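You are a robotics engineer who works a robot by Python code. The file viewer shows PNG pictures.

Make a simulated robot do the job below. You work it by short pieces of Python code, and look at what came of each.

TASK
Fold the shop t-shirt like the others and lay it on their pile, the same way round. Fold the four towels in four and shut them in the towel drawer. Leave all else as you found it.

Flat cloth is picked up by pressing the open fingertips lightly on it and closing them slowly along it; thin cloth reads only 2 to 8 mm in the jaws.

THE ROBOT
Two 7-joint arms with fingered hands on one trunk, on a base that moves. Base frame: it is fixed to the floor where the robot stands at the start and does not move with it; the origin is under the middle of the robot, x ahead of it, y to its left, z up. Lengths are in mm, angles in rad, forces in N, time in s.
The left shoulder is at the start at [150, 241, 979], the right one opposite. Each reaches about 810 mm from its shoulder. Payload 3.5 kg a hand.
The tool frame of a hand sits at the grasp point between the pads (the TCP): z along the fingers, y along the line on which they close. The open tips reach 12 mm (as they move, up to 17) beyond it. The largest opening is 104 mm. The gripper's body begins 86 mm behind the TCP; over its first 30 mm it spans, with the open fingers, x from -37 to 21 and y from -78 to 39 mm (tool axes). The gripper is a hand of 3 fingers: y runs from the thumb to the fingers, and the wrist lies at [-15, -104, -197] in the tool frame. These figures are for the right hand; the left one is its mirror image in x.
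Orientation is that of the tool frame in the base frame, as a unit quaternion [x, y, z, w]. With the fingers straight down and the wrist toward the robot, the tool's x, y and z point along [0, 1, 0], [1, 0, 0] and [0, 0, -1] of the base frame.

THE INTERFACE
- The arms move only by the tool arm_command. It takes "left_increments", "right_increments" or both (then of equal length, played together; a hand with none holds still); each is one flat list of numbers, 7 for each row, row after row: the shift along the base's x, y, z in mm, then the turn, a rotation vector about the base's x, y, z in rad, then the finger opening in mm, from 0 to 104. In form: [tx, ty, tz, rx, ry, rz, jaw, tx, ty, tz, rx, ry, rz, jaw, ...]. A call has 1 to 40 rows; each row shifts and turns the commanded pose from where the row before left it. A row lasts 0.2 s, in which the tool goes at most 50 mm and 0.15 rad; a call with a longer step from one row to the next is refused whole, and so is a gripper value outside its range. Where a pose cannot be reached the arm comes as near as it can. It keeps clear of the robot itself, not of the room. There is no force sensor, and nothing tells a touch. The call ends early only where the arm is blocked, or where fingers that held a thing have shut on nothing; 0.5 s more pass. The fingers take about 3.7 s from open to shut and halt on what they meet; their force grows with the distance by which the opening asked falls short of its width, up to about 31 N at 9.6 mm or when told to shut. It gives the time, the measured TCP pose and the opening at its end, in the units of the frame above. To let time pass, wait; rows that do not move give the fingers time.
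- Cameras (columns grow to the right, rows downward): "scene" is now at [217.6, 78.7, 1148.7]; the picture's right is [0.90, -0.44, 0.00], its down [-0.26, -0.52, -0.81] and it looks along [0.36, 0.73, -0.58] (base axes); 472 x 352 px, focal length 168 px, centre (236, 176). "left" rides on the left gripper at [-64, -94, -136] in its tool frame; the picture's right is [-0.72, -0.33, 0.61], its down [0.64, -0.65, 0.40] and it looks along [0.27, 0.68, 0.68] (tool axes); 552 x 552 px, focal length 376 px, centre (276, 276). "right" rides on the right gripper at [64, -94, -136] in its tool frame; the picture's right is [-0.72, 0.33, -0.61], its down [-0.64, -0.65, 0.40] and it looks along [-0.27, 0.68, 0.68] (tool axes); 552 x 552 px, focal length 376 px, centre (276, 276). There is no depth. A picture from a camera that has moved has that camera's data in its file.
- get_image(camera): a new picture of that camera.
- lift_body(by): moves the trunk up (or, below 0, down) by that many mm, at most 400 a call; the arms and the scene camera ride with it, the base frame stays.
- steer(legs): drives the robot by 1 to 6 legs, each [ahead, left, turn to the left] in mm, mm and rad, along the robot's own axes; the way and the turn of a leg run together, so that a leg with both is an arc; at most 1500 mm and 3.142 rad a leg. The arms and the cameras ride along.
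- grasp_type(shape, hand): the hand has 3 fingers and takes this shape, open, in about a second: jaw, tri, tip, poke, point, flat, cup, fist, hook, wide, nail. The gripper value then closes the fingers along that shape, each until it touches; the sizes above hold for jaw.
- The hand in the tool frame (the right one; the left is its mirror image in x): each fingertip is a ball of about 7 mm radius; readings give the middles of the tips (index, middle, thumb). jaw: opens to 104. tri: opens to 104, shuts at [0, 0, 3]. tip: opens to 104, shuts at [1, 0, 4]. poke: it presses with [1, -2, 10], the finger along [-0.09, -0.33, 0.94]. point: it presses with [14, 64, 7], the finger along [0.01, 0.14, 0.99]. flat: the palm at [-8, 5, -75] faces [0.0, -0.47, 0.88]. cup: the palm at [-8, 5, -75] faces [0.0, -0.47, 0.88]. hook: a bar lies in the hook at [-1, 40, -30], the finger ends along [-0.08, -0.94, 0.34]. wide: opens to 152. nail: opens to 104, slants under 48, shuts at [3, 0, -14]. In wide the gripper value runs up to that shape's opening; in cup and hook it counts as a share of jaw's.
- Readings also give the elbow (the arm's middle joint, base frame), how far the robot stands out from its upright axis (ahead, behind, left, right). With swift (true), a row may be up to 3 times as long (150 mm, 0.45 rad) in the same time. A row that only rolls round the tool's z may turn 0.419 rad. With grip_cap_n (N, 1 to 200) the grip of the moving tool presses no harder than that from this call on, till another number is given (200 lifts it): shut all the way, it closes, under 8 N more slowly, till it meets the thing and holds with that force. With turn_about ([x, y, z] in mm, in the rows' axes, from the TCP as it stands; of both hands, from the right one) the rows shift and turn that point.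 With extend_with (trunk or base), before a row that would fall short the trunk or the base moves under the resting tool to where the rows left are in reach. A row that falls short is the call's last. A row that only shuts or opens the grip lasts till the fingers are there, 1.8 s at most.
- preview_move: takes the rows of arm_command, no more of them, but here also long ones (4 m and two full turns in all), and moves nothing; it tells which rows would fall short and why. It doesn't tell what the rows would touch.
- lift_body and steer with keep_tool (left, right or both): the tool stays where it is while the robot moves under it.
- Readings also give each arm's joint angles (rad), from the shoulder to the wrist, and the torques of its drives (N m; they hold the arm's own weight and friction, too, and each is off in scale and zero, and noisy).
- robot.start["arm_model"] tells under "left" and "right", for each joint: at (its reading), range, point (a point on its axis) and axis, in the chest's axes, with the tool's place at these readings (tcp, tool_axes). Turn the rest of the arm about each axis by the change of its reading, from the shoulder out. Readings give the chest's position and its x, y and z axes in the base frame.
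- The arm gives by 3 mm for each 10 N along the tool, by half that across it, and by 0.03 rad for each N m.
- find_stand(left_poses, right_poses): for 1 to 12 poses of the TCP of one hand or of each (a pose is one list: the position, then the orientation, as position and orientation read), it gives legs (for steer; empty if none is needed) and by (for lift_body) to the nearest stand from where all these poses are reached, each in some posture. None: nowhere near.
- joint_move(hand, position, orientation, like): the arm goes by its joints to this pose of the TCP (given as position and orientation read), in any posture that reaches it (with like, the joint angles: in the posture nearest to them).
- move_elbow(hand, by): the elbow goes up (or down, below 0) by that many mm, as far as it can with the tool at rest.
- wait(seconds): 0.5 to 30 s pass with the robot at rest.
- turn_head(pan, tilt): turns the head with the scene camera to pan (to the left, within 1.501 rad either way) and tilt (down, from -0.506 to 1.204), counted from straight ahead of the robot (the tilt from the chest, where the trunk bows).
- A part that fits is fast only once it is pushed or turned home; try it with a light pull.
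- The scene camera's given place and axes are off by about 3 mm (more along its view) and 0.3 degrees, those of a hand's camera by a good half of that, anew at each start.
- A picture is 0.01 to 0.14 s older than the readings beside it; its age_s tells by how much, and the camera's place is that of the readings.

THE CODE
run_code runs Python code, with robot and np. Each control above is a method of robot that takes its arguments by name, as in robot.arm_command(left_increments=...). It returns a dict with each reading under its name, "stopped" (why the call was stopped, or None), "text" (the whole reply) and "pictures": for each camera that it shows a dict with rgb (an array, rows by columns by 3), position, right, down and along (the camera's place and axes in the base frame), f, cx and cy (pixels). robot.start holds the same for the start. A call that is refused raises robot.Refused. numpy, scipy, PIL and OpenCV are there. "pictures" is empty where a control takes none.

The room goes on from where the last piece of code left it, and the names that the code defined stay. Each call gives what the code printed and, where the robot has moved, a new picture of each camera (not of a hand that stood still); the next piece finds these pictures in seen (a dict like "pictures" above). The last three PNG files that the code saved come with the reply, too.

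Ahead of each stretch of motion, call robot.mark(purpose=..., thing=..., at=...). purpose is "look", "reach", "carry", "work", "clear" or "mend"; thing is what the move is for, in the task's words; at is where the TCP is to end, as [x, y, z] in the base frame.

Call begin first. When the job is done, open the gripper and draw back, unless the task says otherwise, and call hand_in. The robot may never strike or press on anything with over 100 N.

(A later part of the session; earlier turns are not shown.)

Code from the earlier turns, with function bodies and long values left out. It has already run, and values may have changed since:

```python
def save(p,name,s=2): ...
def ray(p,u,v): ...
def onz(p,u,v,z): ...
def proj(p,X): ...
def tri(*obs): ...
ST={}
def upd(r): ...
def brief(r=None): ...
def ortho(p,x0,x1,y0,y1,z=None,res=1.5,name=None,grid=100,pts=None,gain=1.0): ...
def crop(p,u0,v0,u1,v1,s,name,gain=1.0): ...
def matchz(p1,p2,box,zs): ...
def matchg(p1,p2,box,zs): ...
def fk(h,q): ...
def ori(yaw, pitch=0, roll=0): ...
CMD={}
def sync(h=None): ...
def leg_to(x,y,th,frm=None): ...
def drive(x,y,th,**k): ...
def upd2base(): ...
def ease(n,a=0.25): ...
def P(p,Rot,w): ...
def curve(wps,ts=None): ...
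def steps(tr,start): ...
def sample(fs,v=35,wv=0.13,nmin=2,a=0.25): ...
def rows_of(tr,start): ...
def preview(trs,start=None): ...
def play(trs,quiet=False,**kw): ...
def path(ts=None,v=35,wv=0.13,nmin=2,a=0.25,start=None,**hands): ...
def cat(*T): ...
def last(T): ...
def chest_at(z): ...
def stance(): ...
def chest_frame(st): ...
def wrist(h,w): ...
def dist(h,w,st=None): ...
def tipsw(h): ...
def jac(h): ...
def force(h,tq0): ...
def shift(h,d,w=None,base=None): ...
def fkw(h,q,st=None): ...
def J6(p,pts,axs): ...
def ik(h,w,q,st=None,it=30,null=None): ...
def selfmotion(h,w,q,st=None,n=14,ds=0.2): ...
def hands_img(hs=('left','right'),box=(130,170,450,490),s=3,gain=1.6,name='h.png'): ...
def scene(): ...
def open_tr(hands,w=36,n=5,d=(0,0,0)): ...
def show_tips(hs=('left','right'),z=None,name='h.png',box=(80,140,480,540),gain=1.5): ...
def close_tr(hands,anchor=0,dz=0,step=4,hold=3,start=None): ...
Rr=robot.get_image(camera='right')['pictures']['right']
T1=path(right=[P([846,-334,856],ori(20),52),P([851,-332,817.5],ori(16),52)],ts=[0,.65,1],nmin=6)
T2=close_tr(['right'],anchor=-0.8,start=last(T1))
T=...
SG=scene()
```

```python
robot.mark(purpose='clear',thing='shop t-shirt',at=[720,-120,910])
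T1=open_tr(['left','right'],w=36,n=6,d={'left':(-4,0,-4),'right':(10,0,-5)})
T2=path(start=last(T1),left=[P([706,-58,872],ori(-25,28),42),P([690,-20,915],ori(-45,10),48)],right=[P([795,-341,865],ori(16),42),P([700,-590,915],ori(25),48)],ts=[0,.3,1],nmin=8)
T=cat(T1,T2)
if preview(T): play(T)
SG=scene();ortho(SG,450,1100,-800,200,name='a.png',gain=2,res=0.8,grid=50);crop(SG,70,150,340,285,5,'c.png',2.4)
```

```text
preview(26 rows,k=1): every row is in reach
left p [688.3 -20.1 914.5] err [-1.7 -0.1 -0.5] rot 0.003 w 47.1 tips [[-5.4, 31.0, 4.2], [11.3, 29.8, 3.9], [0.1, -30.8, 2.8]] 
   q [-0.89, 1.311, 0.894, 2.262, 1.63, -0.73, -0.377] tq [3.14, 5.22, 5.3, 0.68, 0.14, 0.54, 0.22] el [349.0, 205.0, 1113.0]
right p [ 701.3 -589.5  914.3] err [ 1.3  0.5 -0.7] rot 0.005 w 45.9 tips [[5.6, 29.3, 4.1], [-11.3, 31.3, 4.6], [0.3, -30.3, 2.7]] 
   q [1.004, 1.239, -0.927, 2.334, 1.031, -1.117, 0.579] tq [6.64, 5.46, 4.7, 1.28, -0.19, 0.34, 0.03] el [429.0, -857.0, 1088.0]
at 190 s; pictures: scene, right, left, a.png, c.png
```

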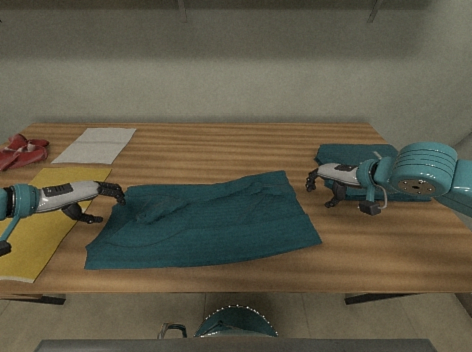

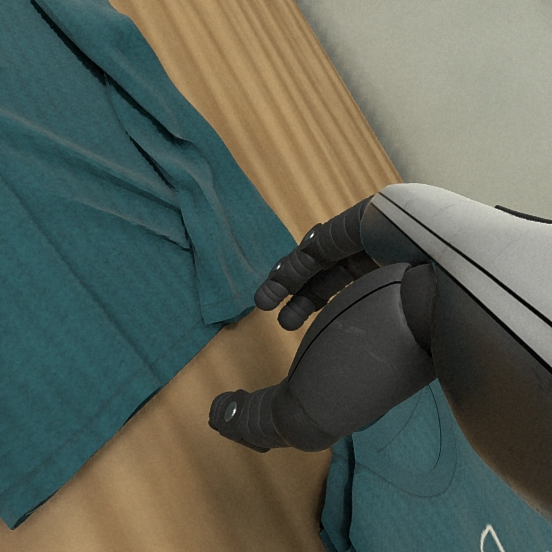

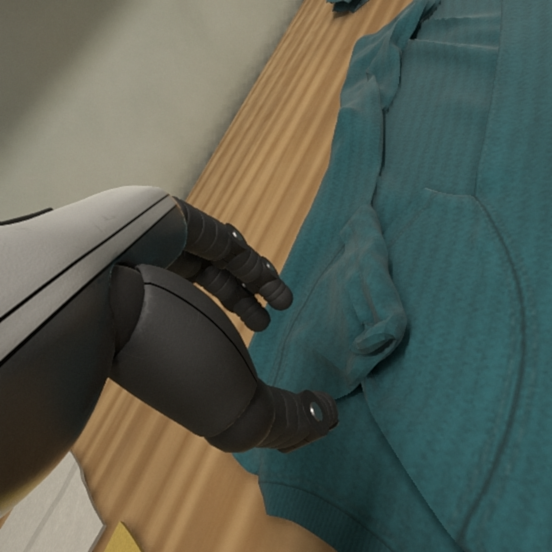

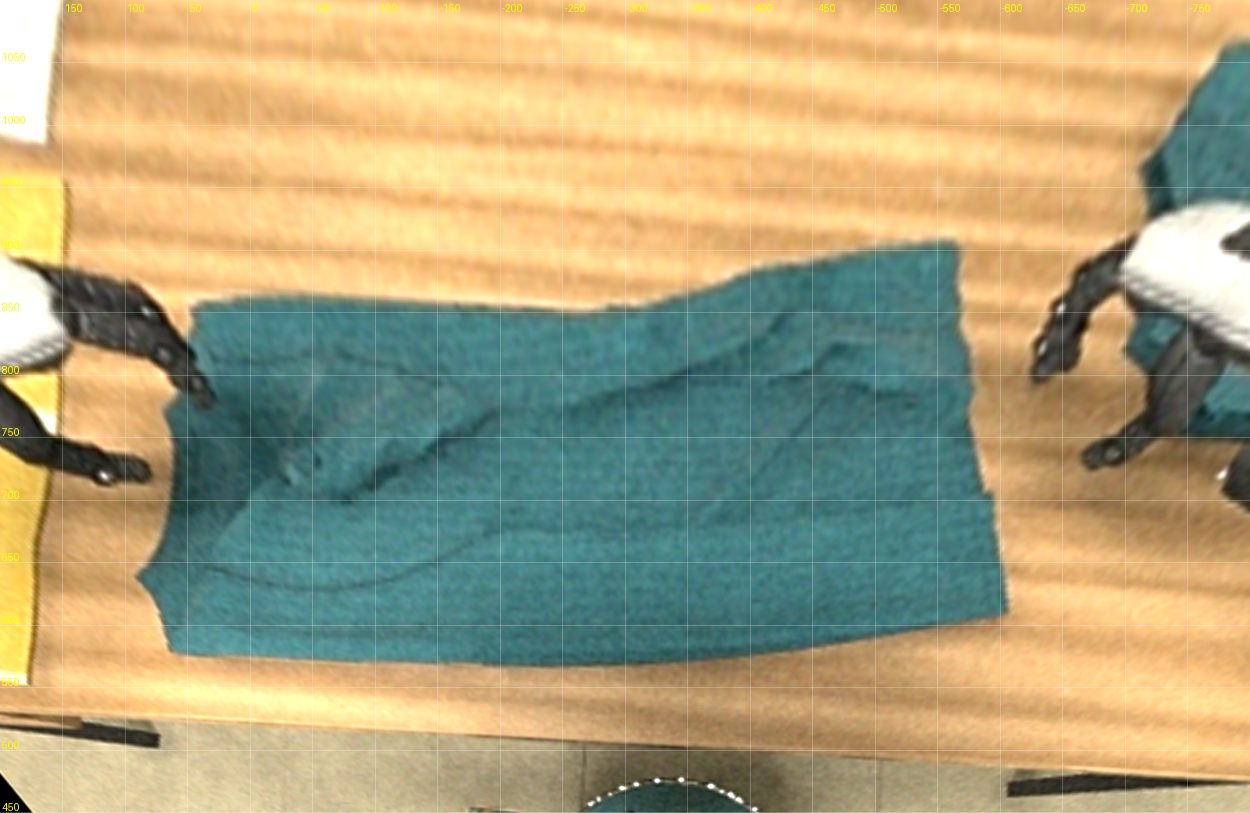

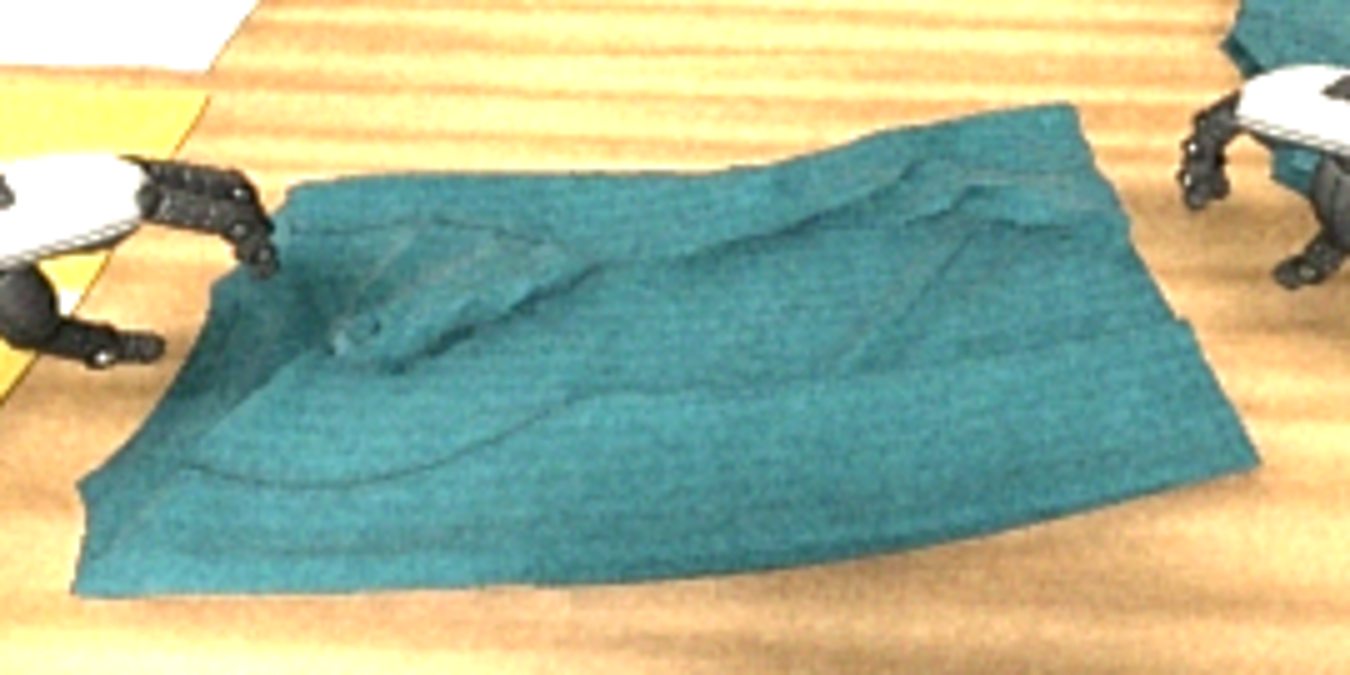

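```python
Rr=seen['right']
print('near hem corner',onz(SG,321.5,243.5,803).round(),'far',onz(SG,284.5,171,808).round(),onz(Rr,14,529,806).round(),onz(Rr,205,324,810).round())
robot.mark(purpose='reach',thing='shop t-shirt, hem corners',at=[872,-535,816])
r=drive(263,-585,-0.057)
hd=8.0;bb=np.array([np.cos(np.radians(hd)),np.sin(np.radians(hd)),0]);aa=np.array([-bb[1],bb[0],0])
pN=np.array([608,-604,0])+28*bb+36*aa;pF=np.array([898,-566,0])-28*bb+36*aa;print(pN,pF)
T=path(left=[P([800,-440,900],ori(-70),46),P(pF+[0,0,850],ori(-80),46)],right=[P([640,-660,890],ori(70),46),P(pN+[0,0,850],ori(92),46)],nmin=10)
if preview(T): play(T)
show_tips(z=806,gain=2)
```

```text
near hem corner [ 608. -602.  803.] far [ 899. -563.  808.] [ 606. -601.  806.] [ 753. -561.  810.]
left [ 670.5 -280.5  914.6] [0.92  0.381 0.035 0.079] w 47.1 q [-0.892, 1.312, 0.894, 2.262, 1.628, -0.728, -0.377] el [331.0, -55.0, 1113.0]
right [ 683.4 -849.9  914.1] [ 0.539  0.842  0.    -0.002] w 45.9 q [1.005, 1.239, -0.929, 2.332, 1.031, -1.121, 0.581] el [411.0, -1117.0, 1088.0]
base [264.7, -591.9, -0.059] chest [ 320.6 -593.3 1159. ] t 191.9
[ 630.717 -564.454    0.   ] [ 865.262 -534.247    0.   ]
preview(16 rows,k=1): left hand would fall short: row 11, 12, 13, 14, 15 (row 11: joint 1, 2 at its end (1 is at the shoulder); short by 8.0 mm and 0.017 rad; another posture of the arm reaches the last pose; with extend_with the robot looks for a place from which the rows are in reach)
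at 192 s; pictures: scene, right, left, h.png
```

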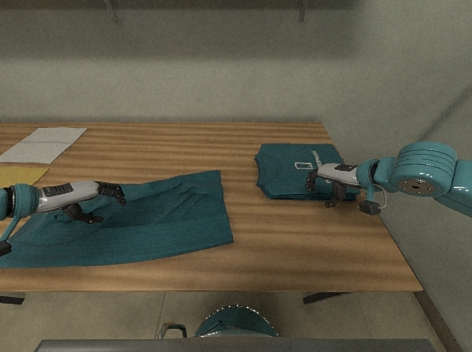

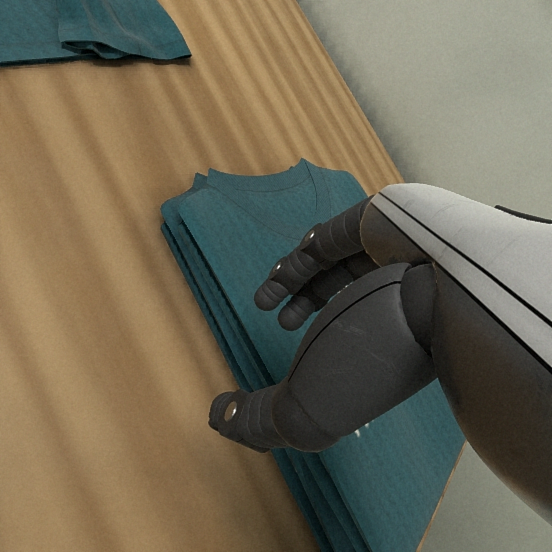

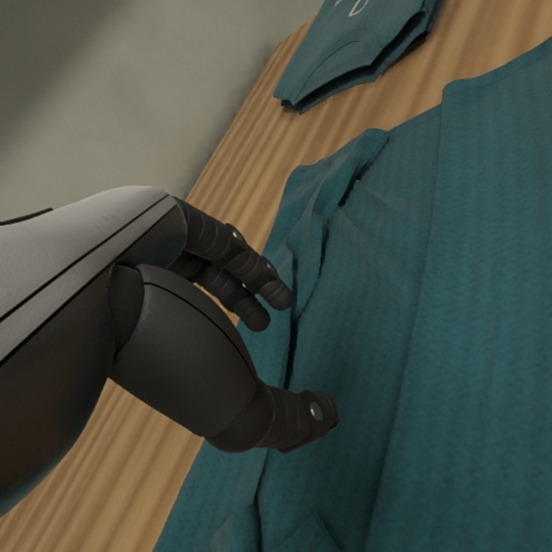

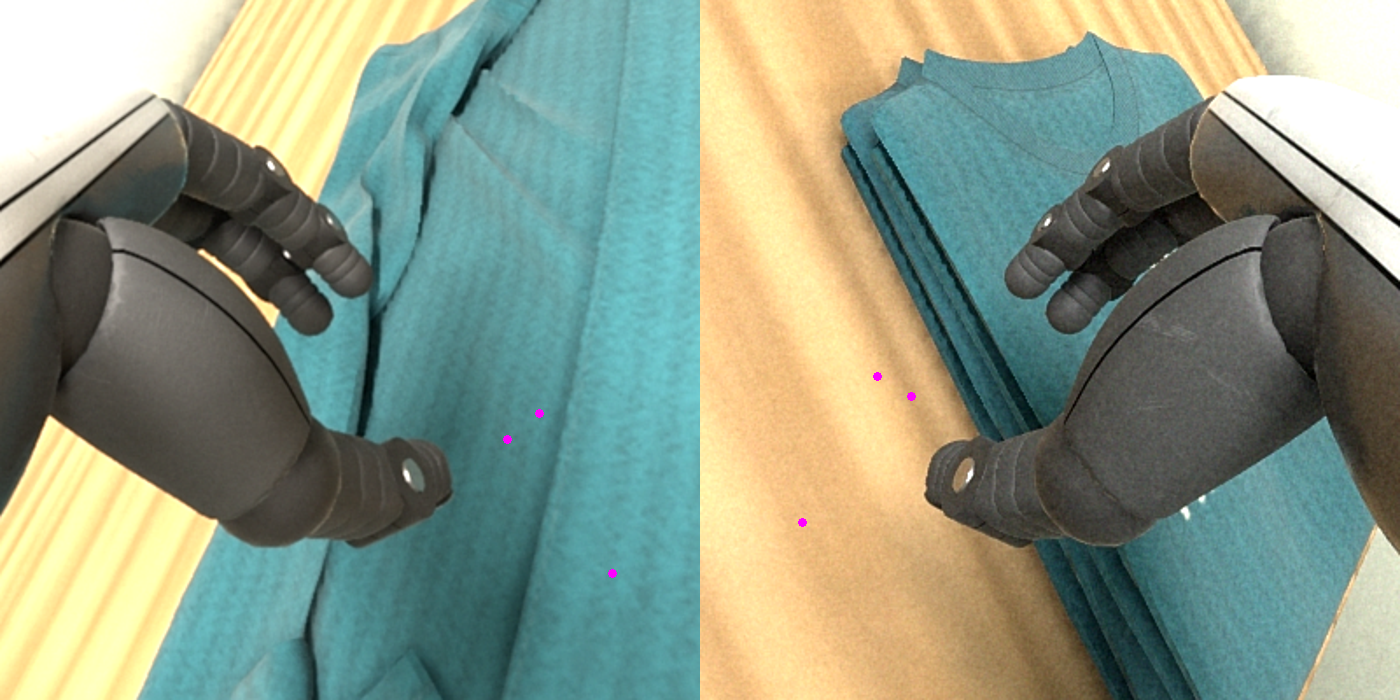

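```python
r=upd(robot.move_elbow(hand='left',by=-90));brief(r)
T=path(left=[P([800,-440,900],ori(-70),46),P(pF+[0,0,850],ori(-80),46)],right=[P([640,-660,890],ori(70),46),P(pN+[0,0,850],ori(92),46)],nmin=10)
if preview(T): play(T)
show_tips(z=806,gain=2)
```

```text
left [ 670.5 -281.   914.8] [0.921 0.381 0.035 0.08 ] w 47.1 q [-0.333, 1.068, 0.543, 2.26, 1.499, -1.056, -0.382] el [327.0, -81.0, 1029.0]
right [ 683.3 -850.1  914.3] [ 0.539  0.842  0.    -0.002] w 45.9 q [1.002, 1.237, -0.93, 2.33, 1.03, -1.119, 0.581] el [411.0, -1118.0, 1089.0]
base [264.6, -592.4, -0.059] chest [ 320.2 -593.6 1160. ] t 193.2
preview(16 rows,k=1): every row is in reach
left p [ 865.4 -534.7  850.1] err [ 0.1 -0.5  0.1] rot 0.002 w 47.0 tips [[-6.4, 29.9, 3.2], [11.3, 29.8, 3.9], [0.1, -30.8, 2.8]] 
   q [1.162, 0.291, -0.773, 1.096, 1.272, -1.335, -0.855] tq [14.96, 0.08, 3.41, 3.48, 0.36, 0.33, 0.13] el [615.0, -302.0, 1012.0]
right p [ 630.7 -564.5  850.1] err [-0.  -0.   0.1] rot 0.004 w 45.9 tips [[5.6, 29.3, 4.1], [-11.3, 31.3, 4.6], [0.3, -30.3, 2.7]] 
   q [1.14, 0.367, -1.276, 1.925, 1.22, -1.173, -0.26] tq [9.84, -0.18, 4.65, 3.54, 0.2, 0.46, 0.12] el [567.0, -931.0, 998.0]
at 197 s; pictures: scene, right, left, h.png
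```

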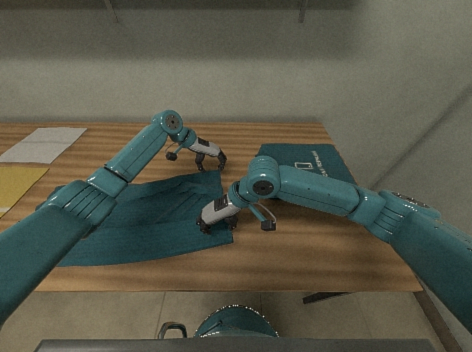

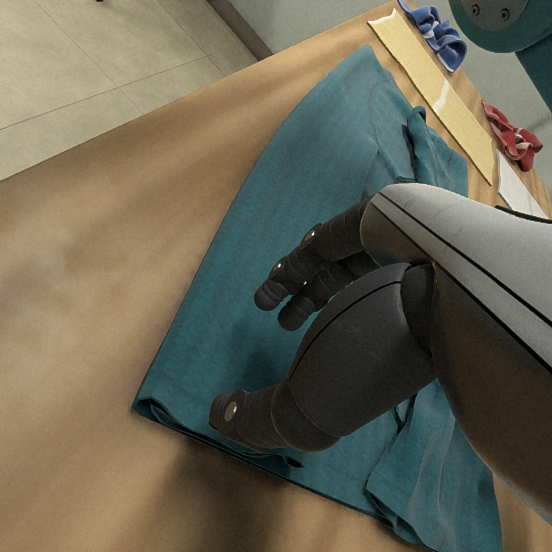

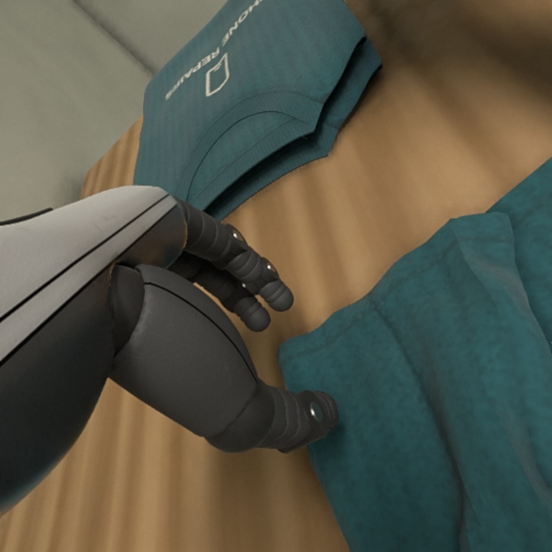

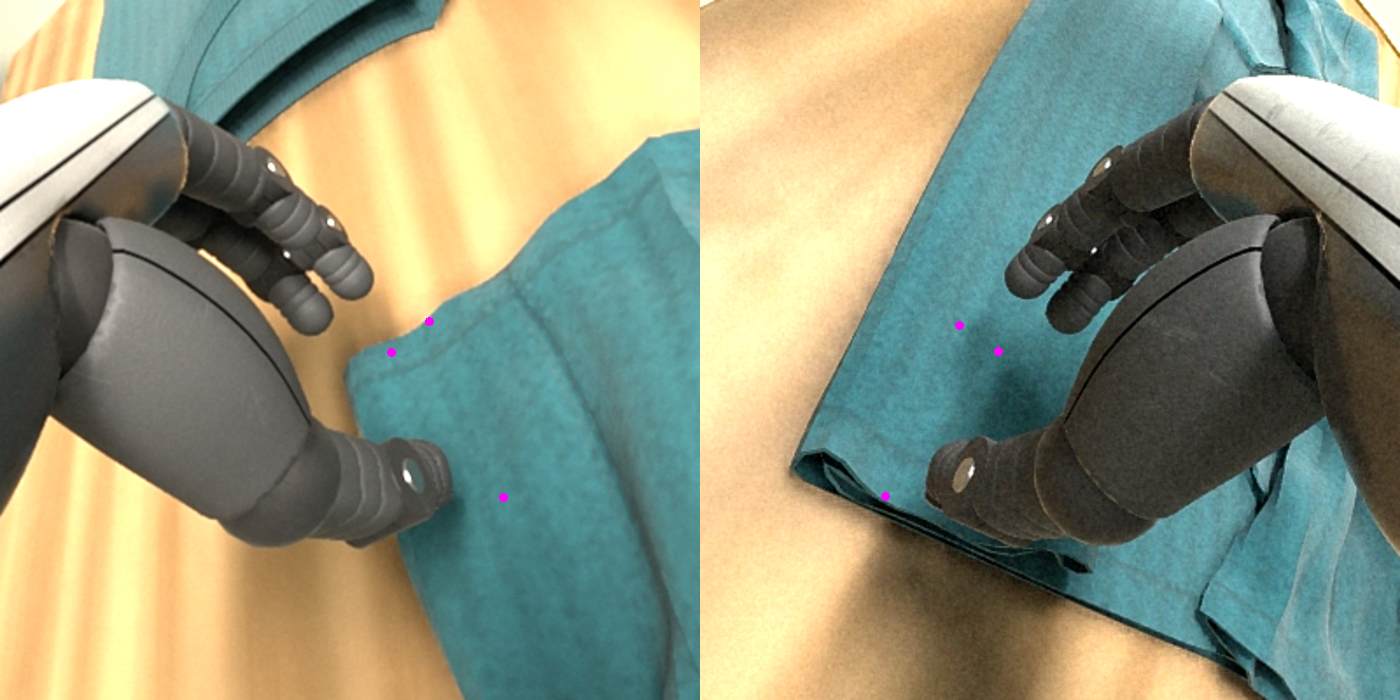

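```python
T1=path(left=[P([865,-523,812.5],ori(-80),52)],right=[P([630,-557,812.5],ori(92),52)],nmin=5)
T2=close_tr(['left','right'],anchor={'left':-0.3,'right':0.3},start=last(T1))
T=cat(T1,T2)
if preview(T): play(T,grip_cap_n=22)
robot.mark(purpose='work',thing='shop t-shirt, fold the hem up to the shoulders',at=[836,0,835])
if min(ST['left']['w'],ST['right']['w'])>1.5:
    T=path(left=[shift('left',[-4,8,55])],right=[shift('right',[-2,14,55])],nmin=5);play(T)
hands_img(box=(0,100,450,550),gain=2,name='b.png')
SG=scene();crop(SG,100,120,320,280,5,'c.png',2.4)
```

```text
preview(20 rows,k=1): every row is in reach
left p [ 863.  -516.9  813.7] err [-0.8 -0.8  1.2] rot 0.002 w 6.5 tips [[-4.6, 9.3, 4.0], [11.2, 9.3, 3.2], [-1.4, -6.1, 1.2]] 
   q [1.103, 0.312, -0.763, 1.061, 1.276, -1.29, -0.939] tq [12.92, 1.36, 2.89, 2.77, 0.0, 0.15, 0.09] el [606.0, -295.0, 998.0]
right p [ 630.1 -549.8  815.7] err [0.3 0.2 3.2] rot 0.004 w 8.7 tips [[5.6, 11.0, 3.3], [-11.6, 11.6, 3.2], [0.9, -8.0, 2.5]] 
   q [1.101, 0.328, -1.335, 1.847, 1.166, -1.1, -0.291] tq [8.26, 0.0, 2.33, 2.33, -0.07, -0.08, 0.02] el [563.0, -919.0, 985.0]
left p [ 859.7 -508.5  867.4] err [-0.1 -0.4 -0.1] rot 0.003 w 5.7 tips [[-5.4, 10.2, 4.3], [10.1, 9.0, 3.4], [-1.4, -6.1, 1.2]] 
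   q [1.15, 0.363, -0.735, 1.192, 1.293, -1.393, -0.833] tq [15.06, 0.57, 3.92, 3.11, 0.45, 0.23, 0.15] el [611.0, -280.0, 1012.0]
right p [ 627.3 -536.6  867.3] err [-0.5 -0.6 -0.2] rot 0.005 w 6.6 tips [[7.6, 10.7, 4.0], [-11.0, 10.0, 2.7], [0.9, -8.0, 2.5]] 
   q [1.185, 0.279, -1.285, 1.899, 1.208, -1.197, -0.187] tq [10.2, -1.51, 4.85, 3.01, 0.23, 0.48, 0.04] el [580.0, -906.0, 1005.0]
at 204 s; pictures: scene, right, left, b.png, c.png
```

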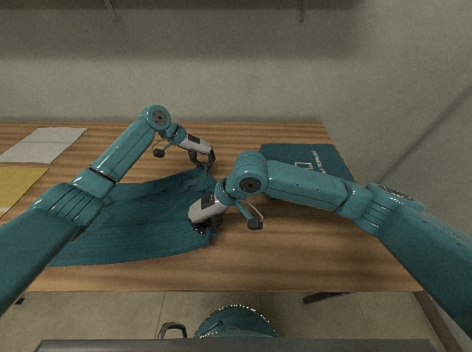

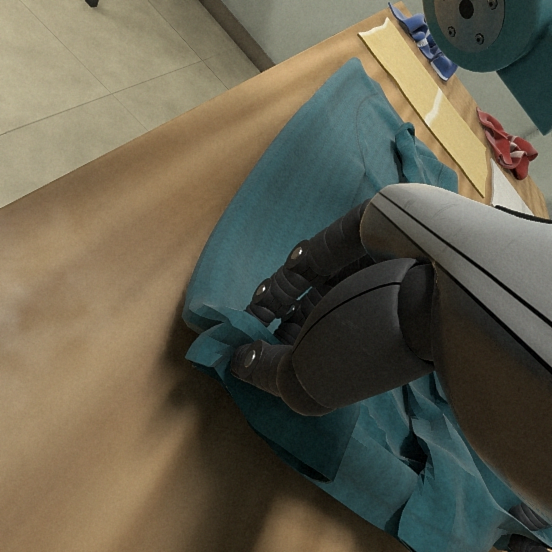

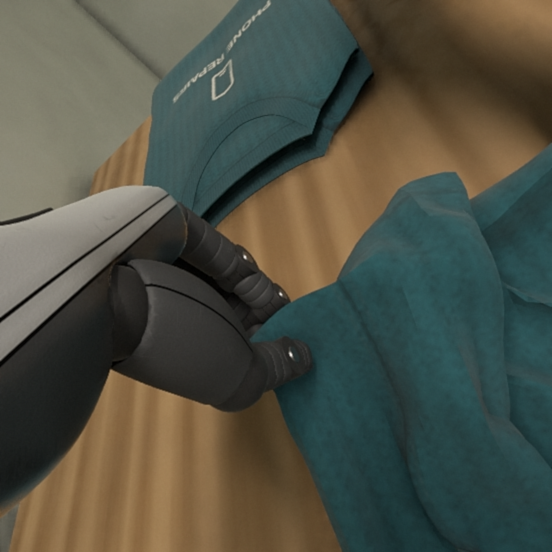

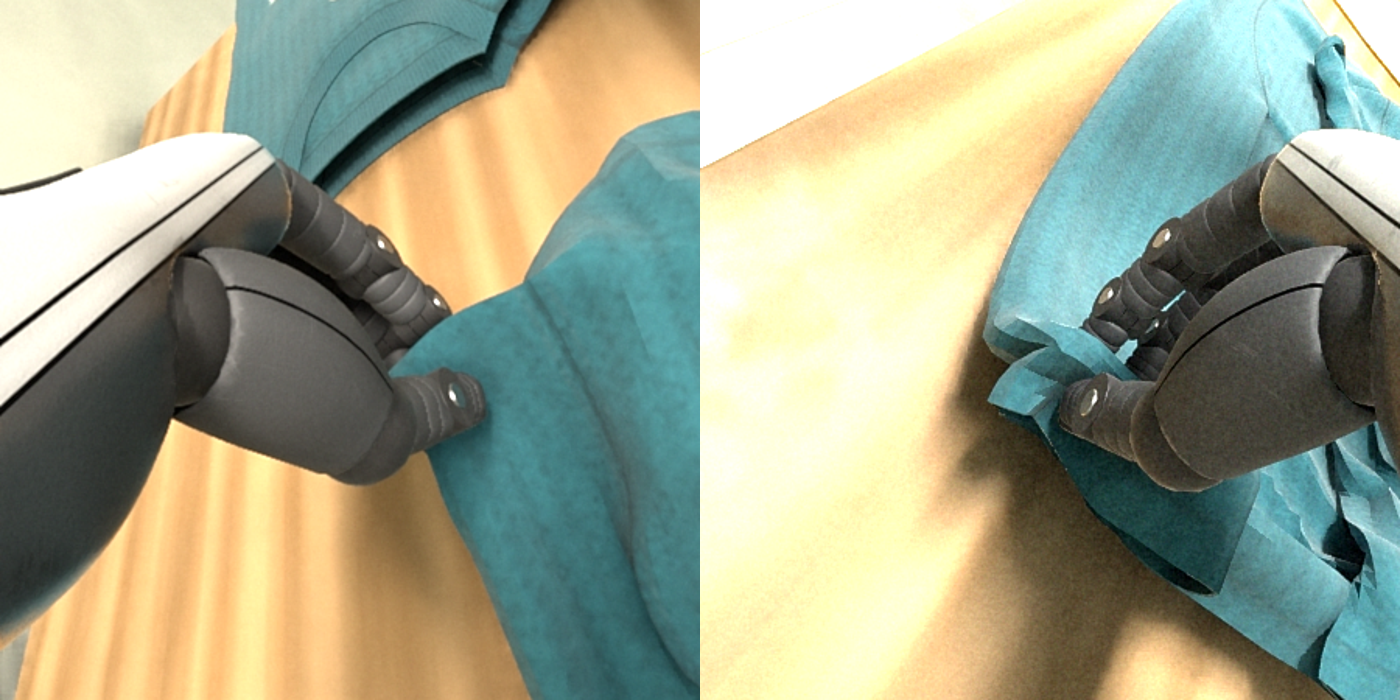

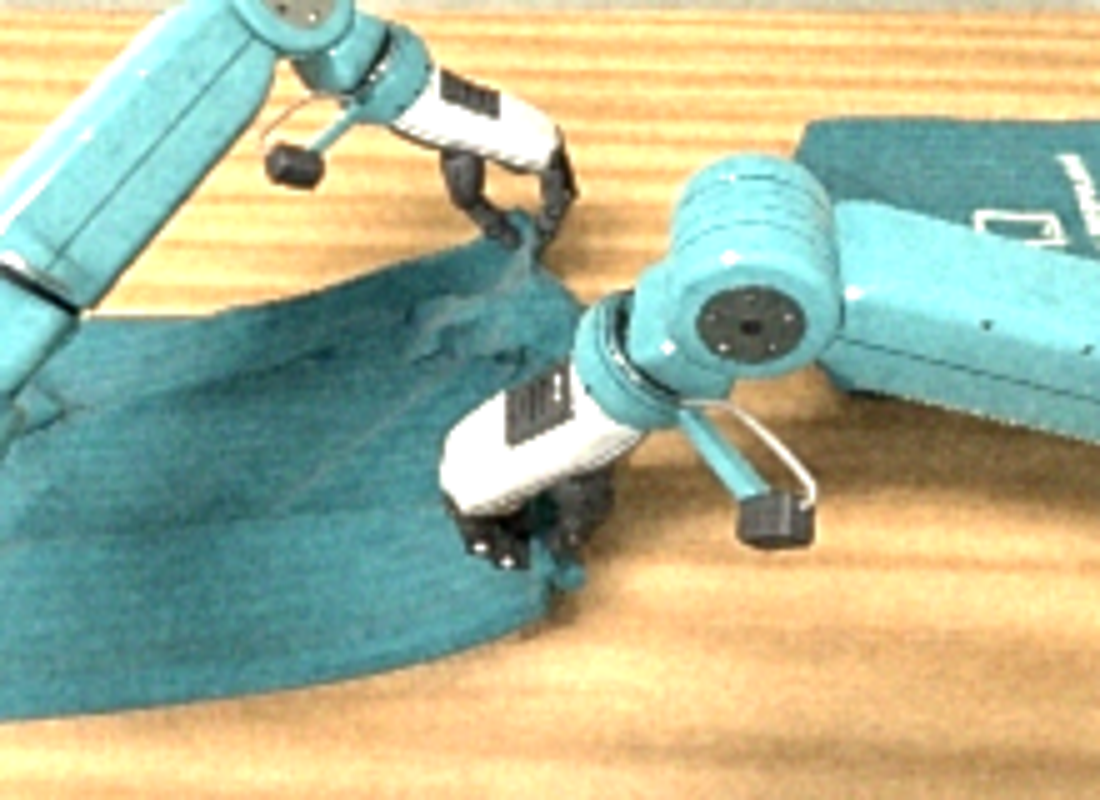

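```python
T=path(left=[P([852,-470,975],ori(-86,4),0)],right=[P([610,-478,975],ori(90,-4),0)],v=30)
print(dist('left',T['left'][-1]),dist('right',T['right'][-1]))
if preview(T): play(T)
hands_img(box=(0,0,552,552),gain=2,name='b.png')
SG=scene();crop(SG,60,80,300,280,5,'c.png',2.4)
```

```text
504.8121680268655 400.8935501994771
preview(6 rows,k=1): every row is in reach
left p [ 851.8 -470.2  975.2] err [-0.2 -0.2  0.2] rot 0.008 w 5.7 tips [[-5.4, 10.2, 4.3], [10.1, 9.0, 3.4], [-1.4, -6.1, 1.2]] 
   q [1.285, 0.447, -0.621, 1.239, 1.471, -1.618, -0.866] tq [15.11, 1.36, 4.16, 2.94, 0.49, 0.31, 0.13] el [621.0, -255.0, 1054.0]
right p [ 610.2 -477.9  975. ] err [0.2 0.1 0. ] rot 0.006 w 6.5 tips [[7.6, 10.7, 4.0], [-11.0, 10.0, 2.7], [0.9, -8.0, 2.5]] 
   q [1.419, 0.009, -1.197, 1.826, 1.29, -1.415, 0.07] tq [10.11, -1.22, 4.64, 2.45, -0.01, 0.54, 0.04] el [617.0, -827.0, 1070.0]
at 207 s; pictures: scene, right, left, b.png, c.png
```

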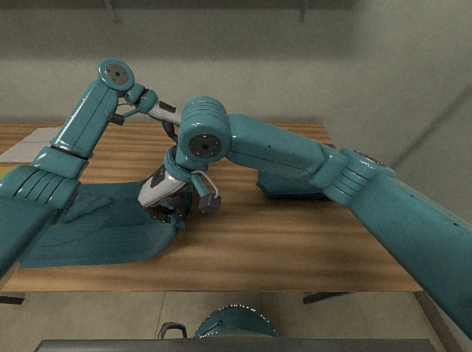

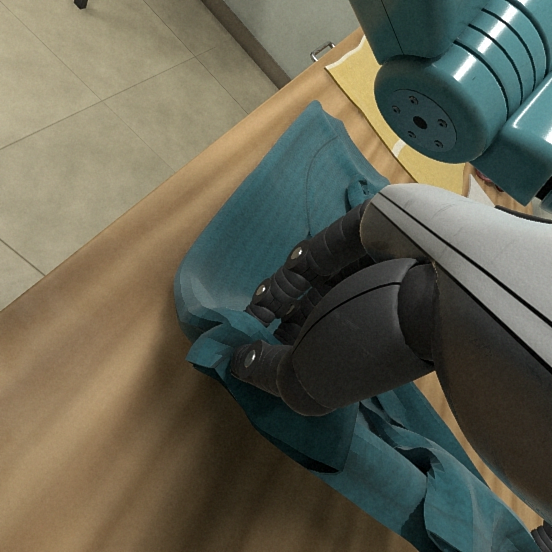

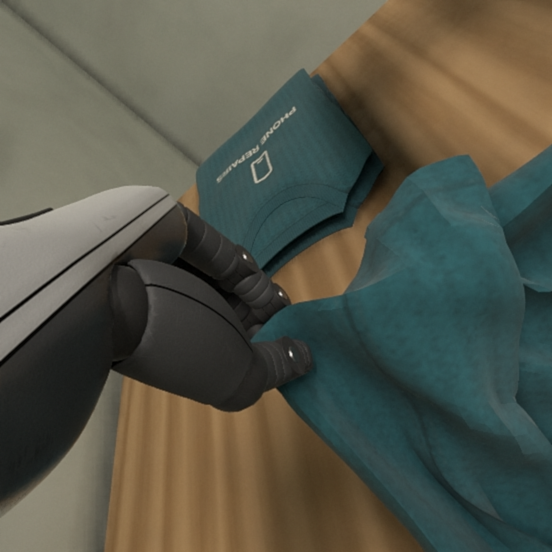

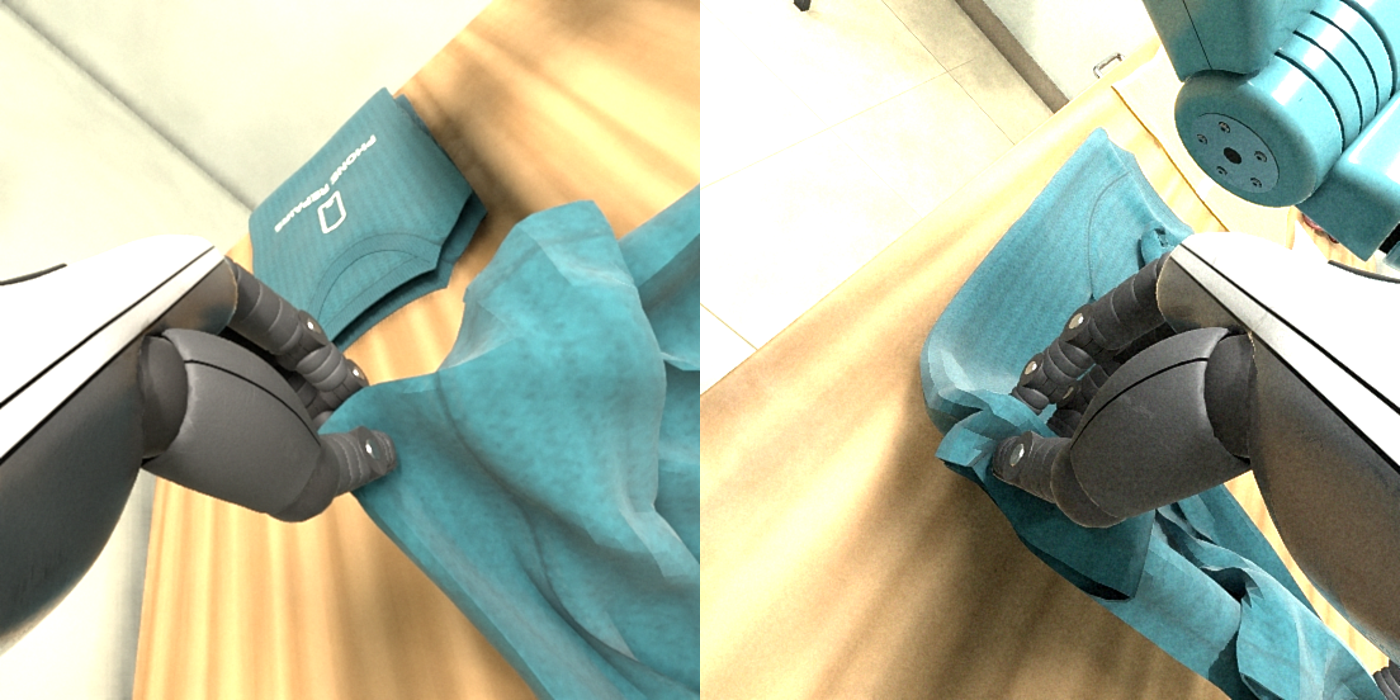

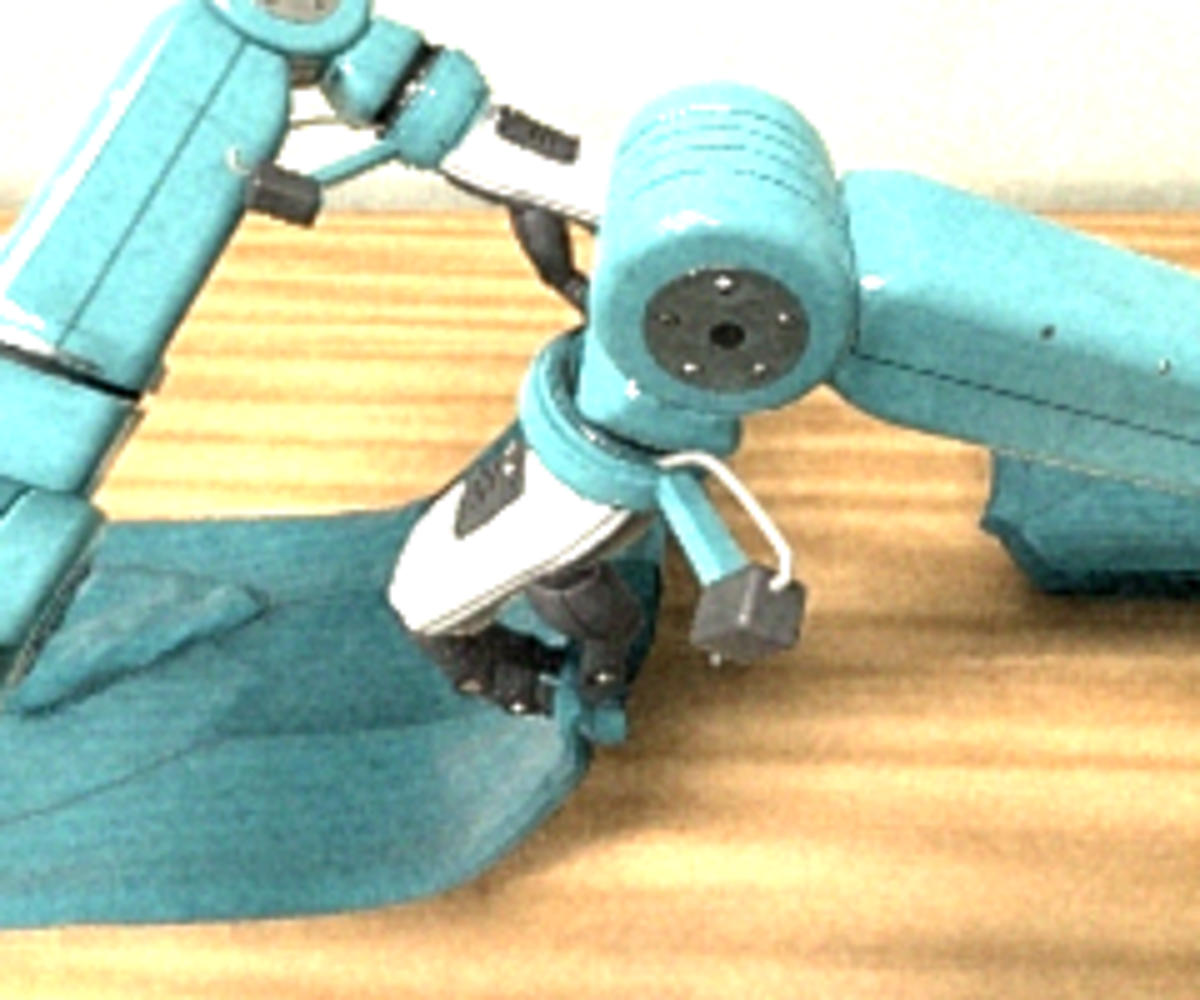

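```python
st=stance();print(st)
def drive(x,y,th,**k):
    s=stance();r=upd(robot.steer(legs=[leg_to(x,y,th,frm=s[:3])],**k));sync();brief(r);print('stance',stance());return r
r=drive(st[0]-12,st[1]+390,st[2])
SG=scene();ortho(SG,450,1100,-600,300,name='a.png',gain=2,res=0.8,grid=50)
```

```text
[ 260.445 -590.061   -0.057 1158.6  ]
left [839.3 -80.4 974.4] [0.999 0.035 0.    0.035] w 5.7 q [1.285, 0.447, -0.623, 1.243, 1.466, -1.616, -0.867] el [608.0, 135.0, 1053.0]
right [596.7 -88.4 974.6] [-0.002  0.999 -0.035 -0.001] w 6.5 q [1.422, 0.005, -1.201, 1.824, 1.29, -1.419, 0.072] el [605.0, -437.0, 1071.0]
base [249.7, -201.0, -0.057] chest [ 308.2 -204.7 1158.7] t 213.2
stance [ 247.781 -201.36    -0.055 1158.7  ]
at 214 s; pictures: scene, right, left, a.png
```

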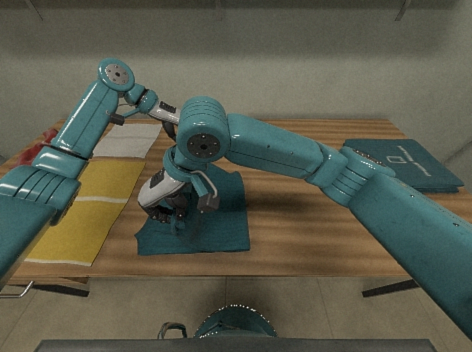

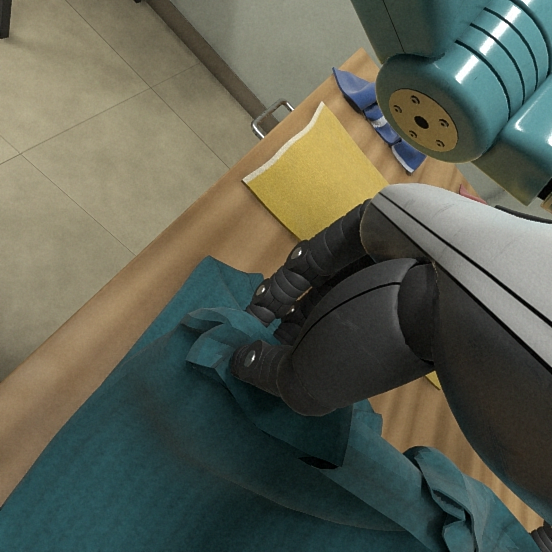

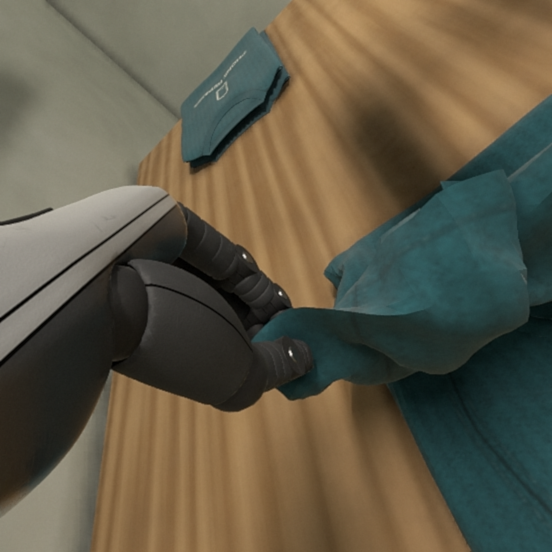

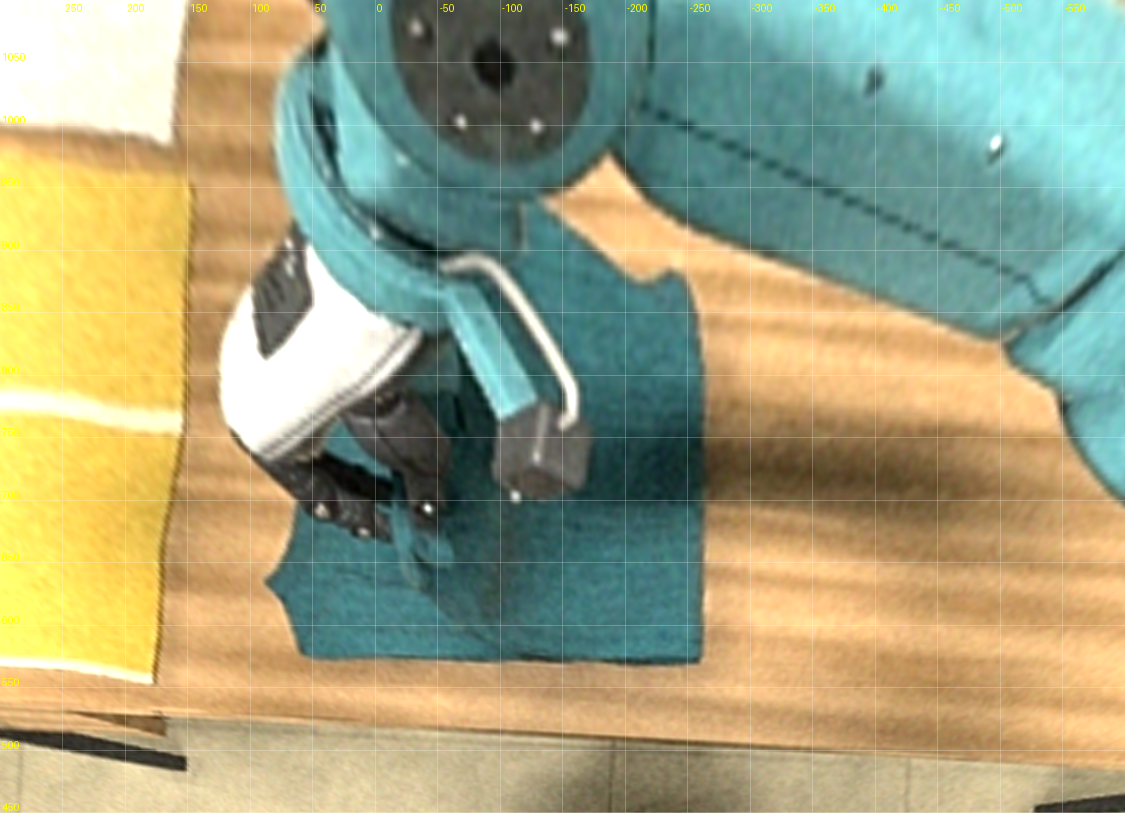

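```python
T=path(left=[P([837,-25,905],ori(-90,20),0),P([834,4,836],ori(-92,32),0)],right=[P([597,-20,905],ori(88,-15),0),P([598,16,834],ori(87,-28),0)],v=25)
if preview(T): play(T)
hands_img(box=(0,0,552,552),gain=2,name='b.png')
SG=scene();ortho(SG,450,1100,-600,300,name='a.png',gain=2,res=0.8,grid=50)
```

```text
preview(11 rows,k=1): right hand would fall short: row 8, 9, 10, 11 (row 8: joint 2 at its end (1 is at the shoulder); short by 16.0 mm and 0.052 rad; no clear posture reaches the last pose from here; it does with the base 71.0 mm ahead and 71.0 to the left; it does with the tool turned by [0.262, -0.017, 0.0] rad about the base axes; with extend_with the robot looks for a place from which the rows are in reach)
at 218 s; pictures: scene, b.png, a.png
```

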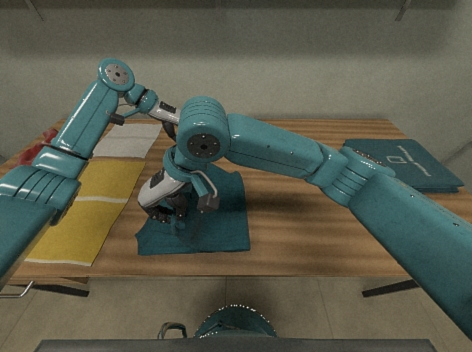

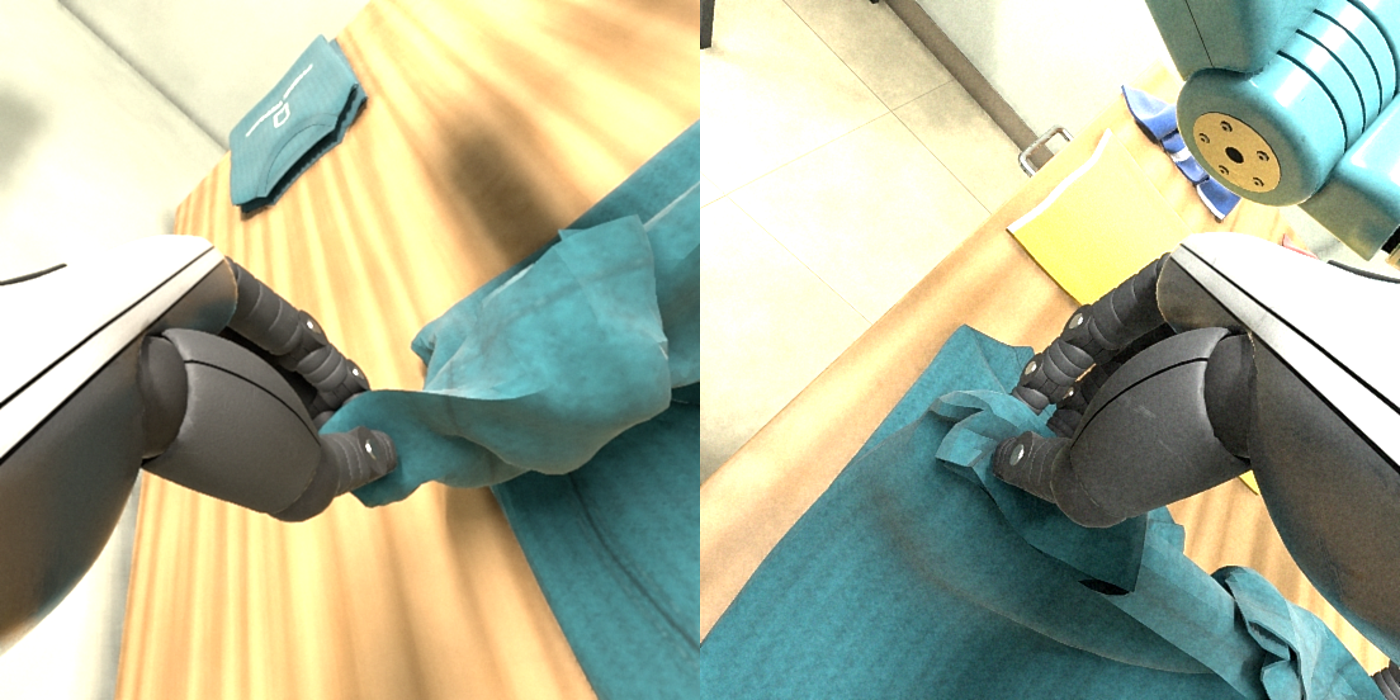

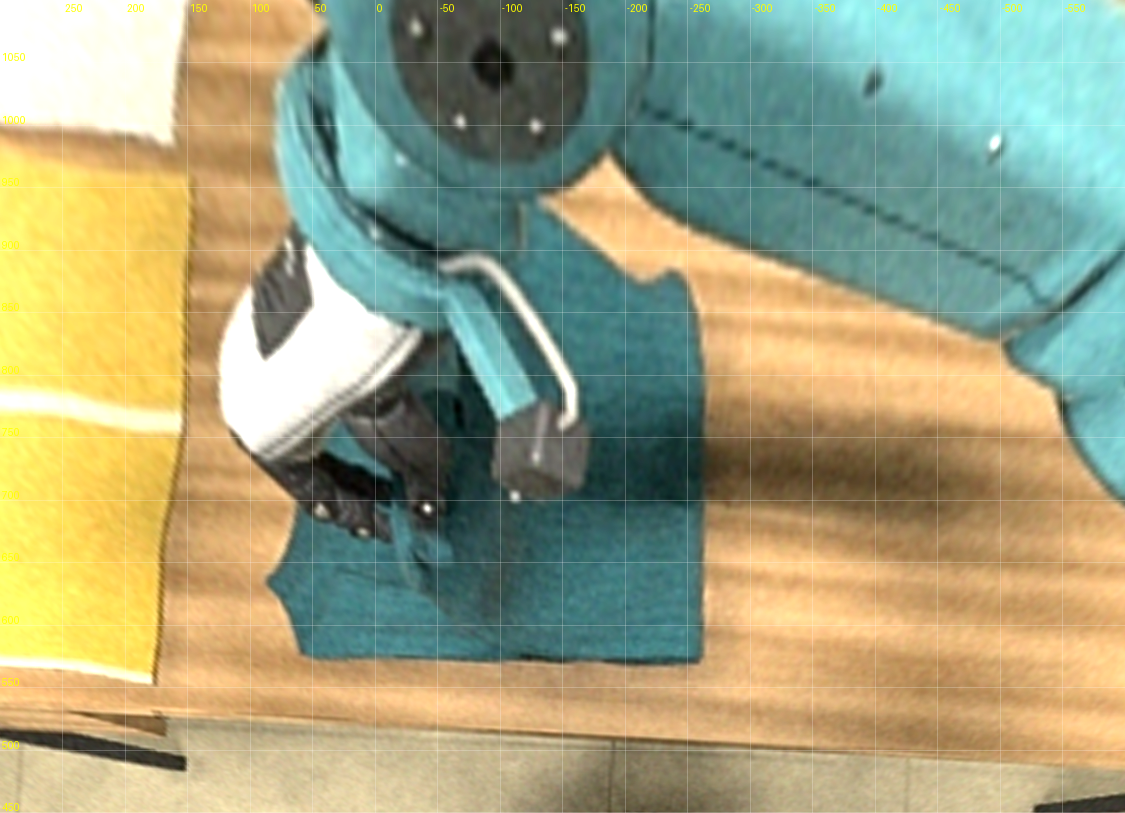

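```python
st=stance();keep={h:dict(CMD[h]) for h in CMD}
r=drive(st[0]+5,st[1]+105,st[2],keep_tool='both')
T=path(left=[P([837,-25,905],ori(-90,20),0),P([834,4,836],ori(-92,32),0)],right=[P([597,-20,905],ori(88,-15),0),P([598,16,834],ori(87,-28),0)],v=25)
if preview(T): play(T)
hands_img(box=(0,0,552,552),gain=2,name='b.png')
SG=scene();ortho(SG,450,1100,-600,300,name='a.png',gain=2,res=0.8,grid=50)
```

```text
left [839.3 -81.4 974.4] [0.999 0.035 0.001 0.035] w 5.6 q [1.323, 0.241, -0.705, 1.208, 1.358, -1.525, -0.731] el [629.0, 177.0, 1055.0]
right [596.8 -89.5 974.6] [-0.002  0.999 -0.035 -0.001] w 6.4 q [1.356, 0.332, -1.101, 2.114, 1.398, -1.461, 0.024] el [592.0, -431.0, 1058.0]
base [252.8, -94.0, -0.058] chest [ 313.  -100.8 1158.7] t 224.8
stance [ 252.582  -97.448   -0.055 1158.7  ]
preview(11 rows,k=1): every row is in reach
left p [833.8   4.  836.5] err [-0.2  0.   0.5] rot 0.005 w 5.6 tips [[-5.4, 10.2, 4.3], [10.1, 9.0, 3.4], [-1.2, -3.6, 0.6]] 
   q [0.984, 0.337, -0.417, 0.836, 1.726, -1.496, -1.548] tq [13.43, 2.33, 1.94, 4.05, 0.65, -0.02, 0.2] el [579.0, 214.0, 976.0]
right p [598.4  16.4 834.2] err [0.4 0.4 0.2] rot 0.003 w 6.1 tips [[9.2, 9.7, 4.0], [-11.0, 10.0, 2.7], [0.9, -8.0, 2.5]] 
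   q [1.403, -0.218, -1.578, 1.449, 1.22, -1.44, 0.091] tq [10.25, -2.51, 4.67, 2.76, -0.01, 0.13, 0.04] el [596.0, -263.0, 1060.0]
at 228 s; pictures: scene, right, left, b.png, a.png
```

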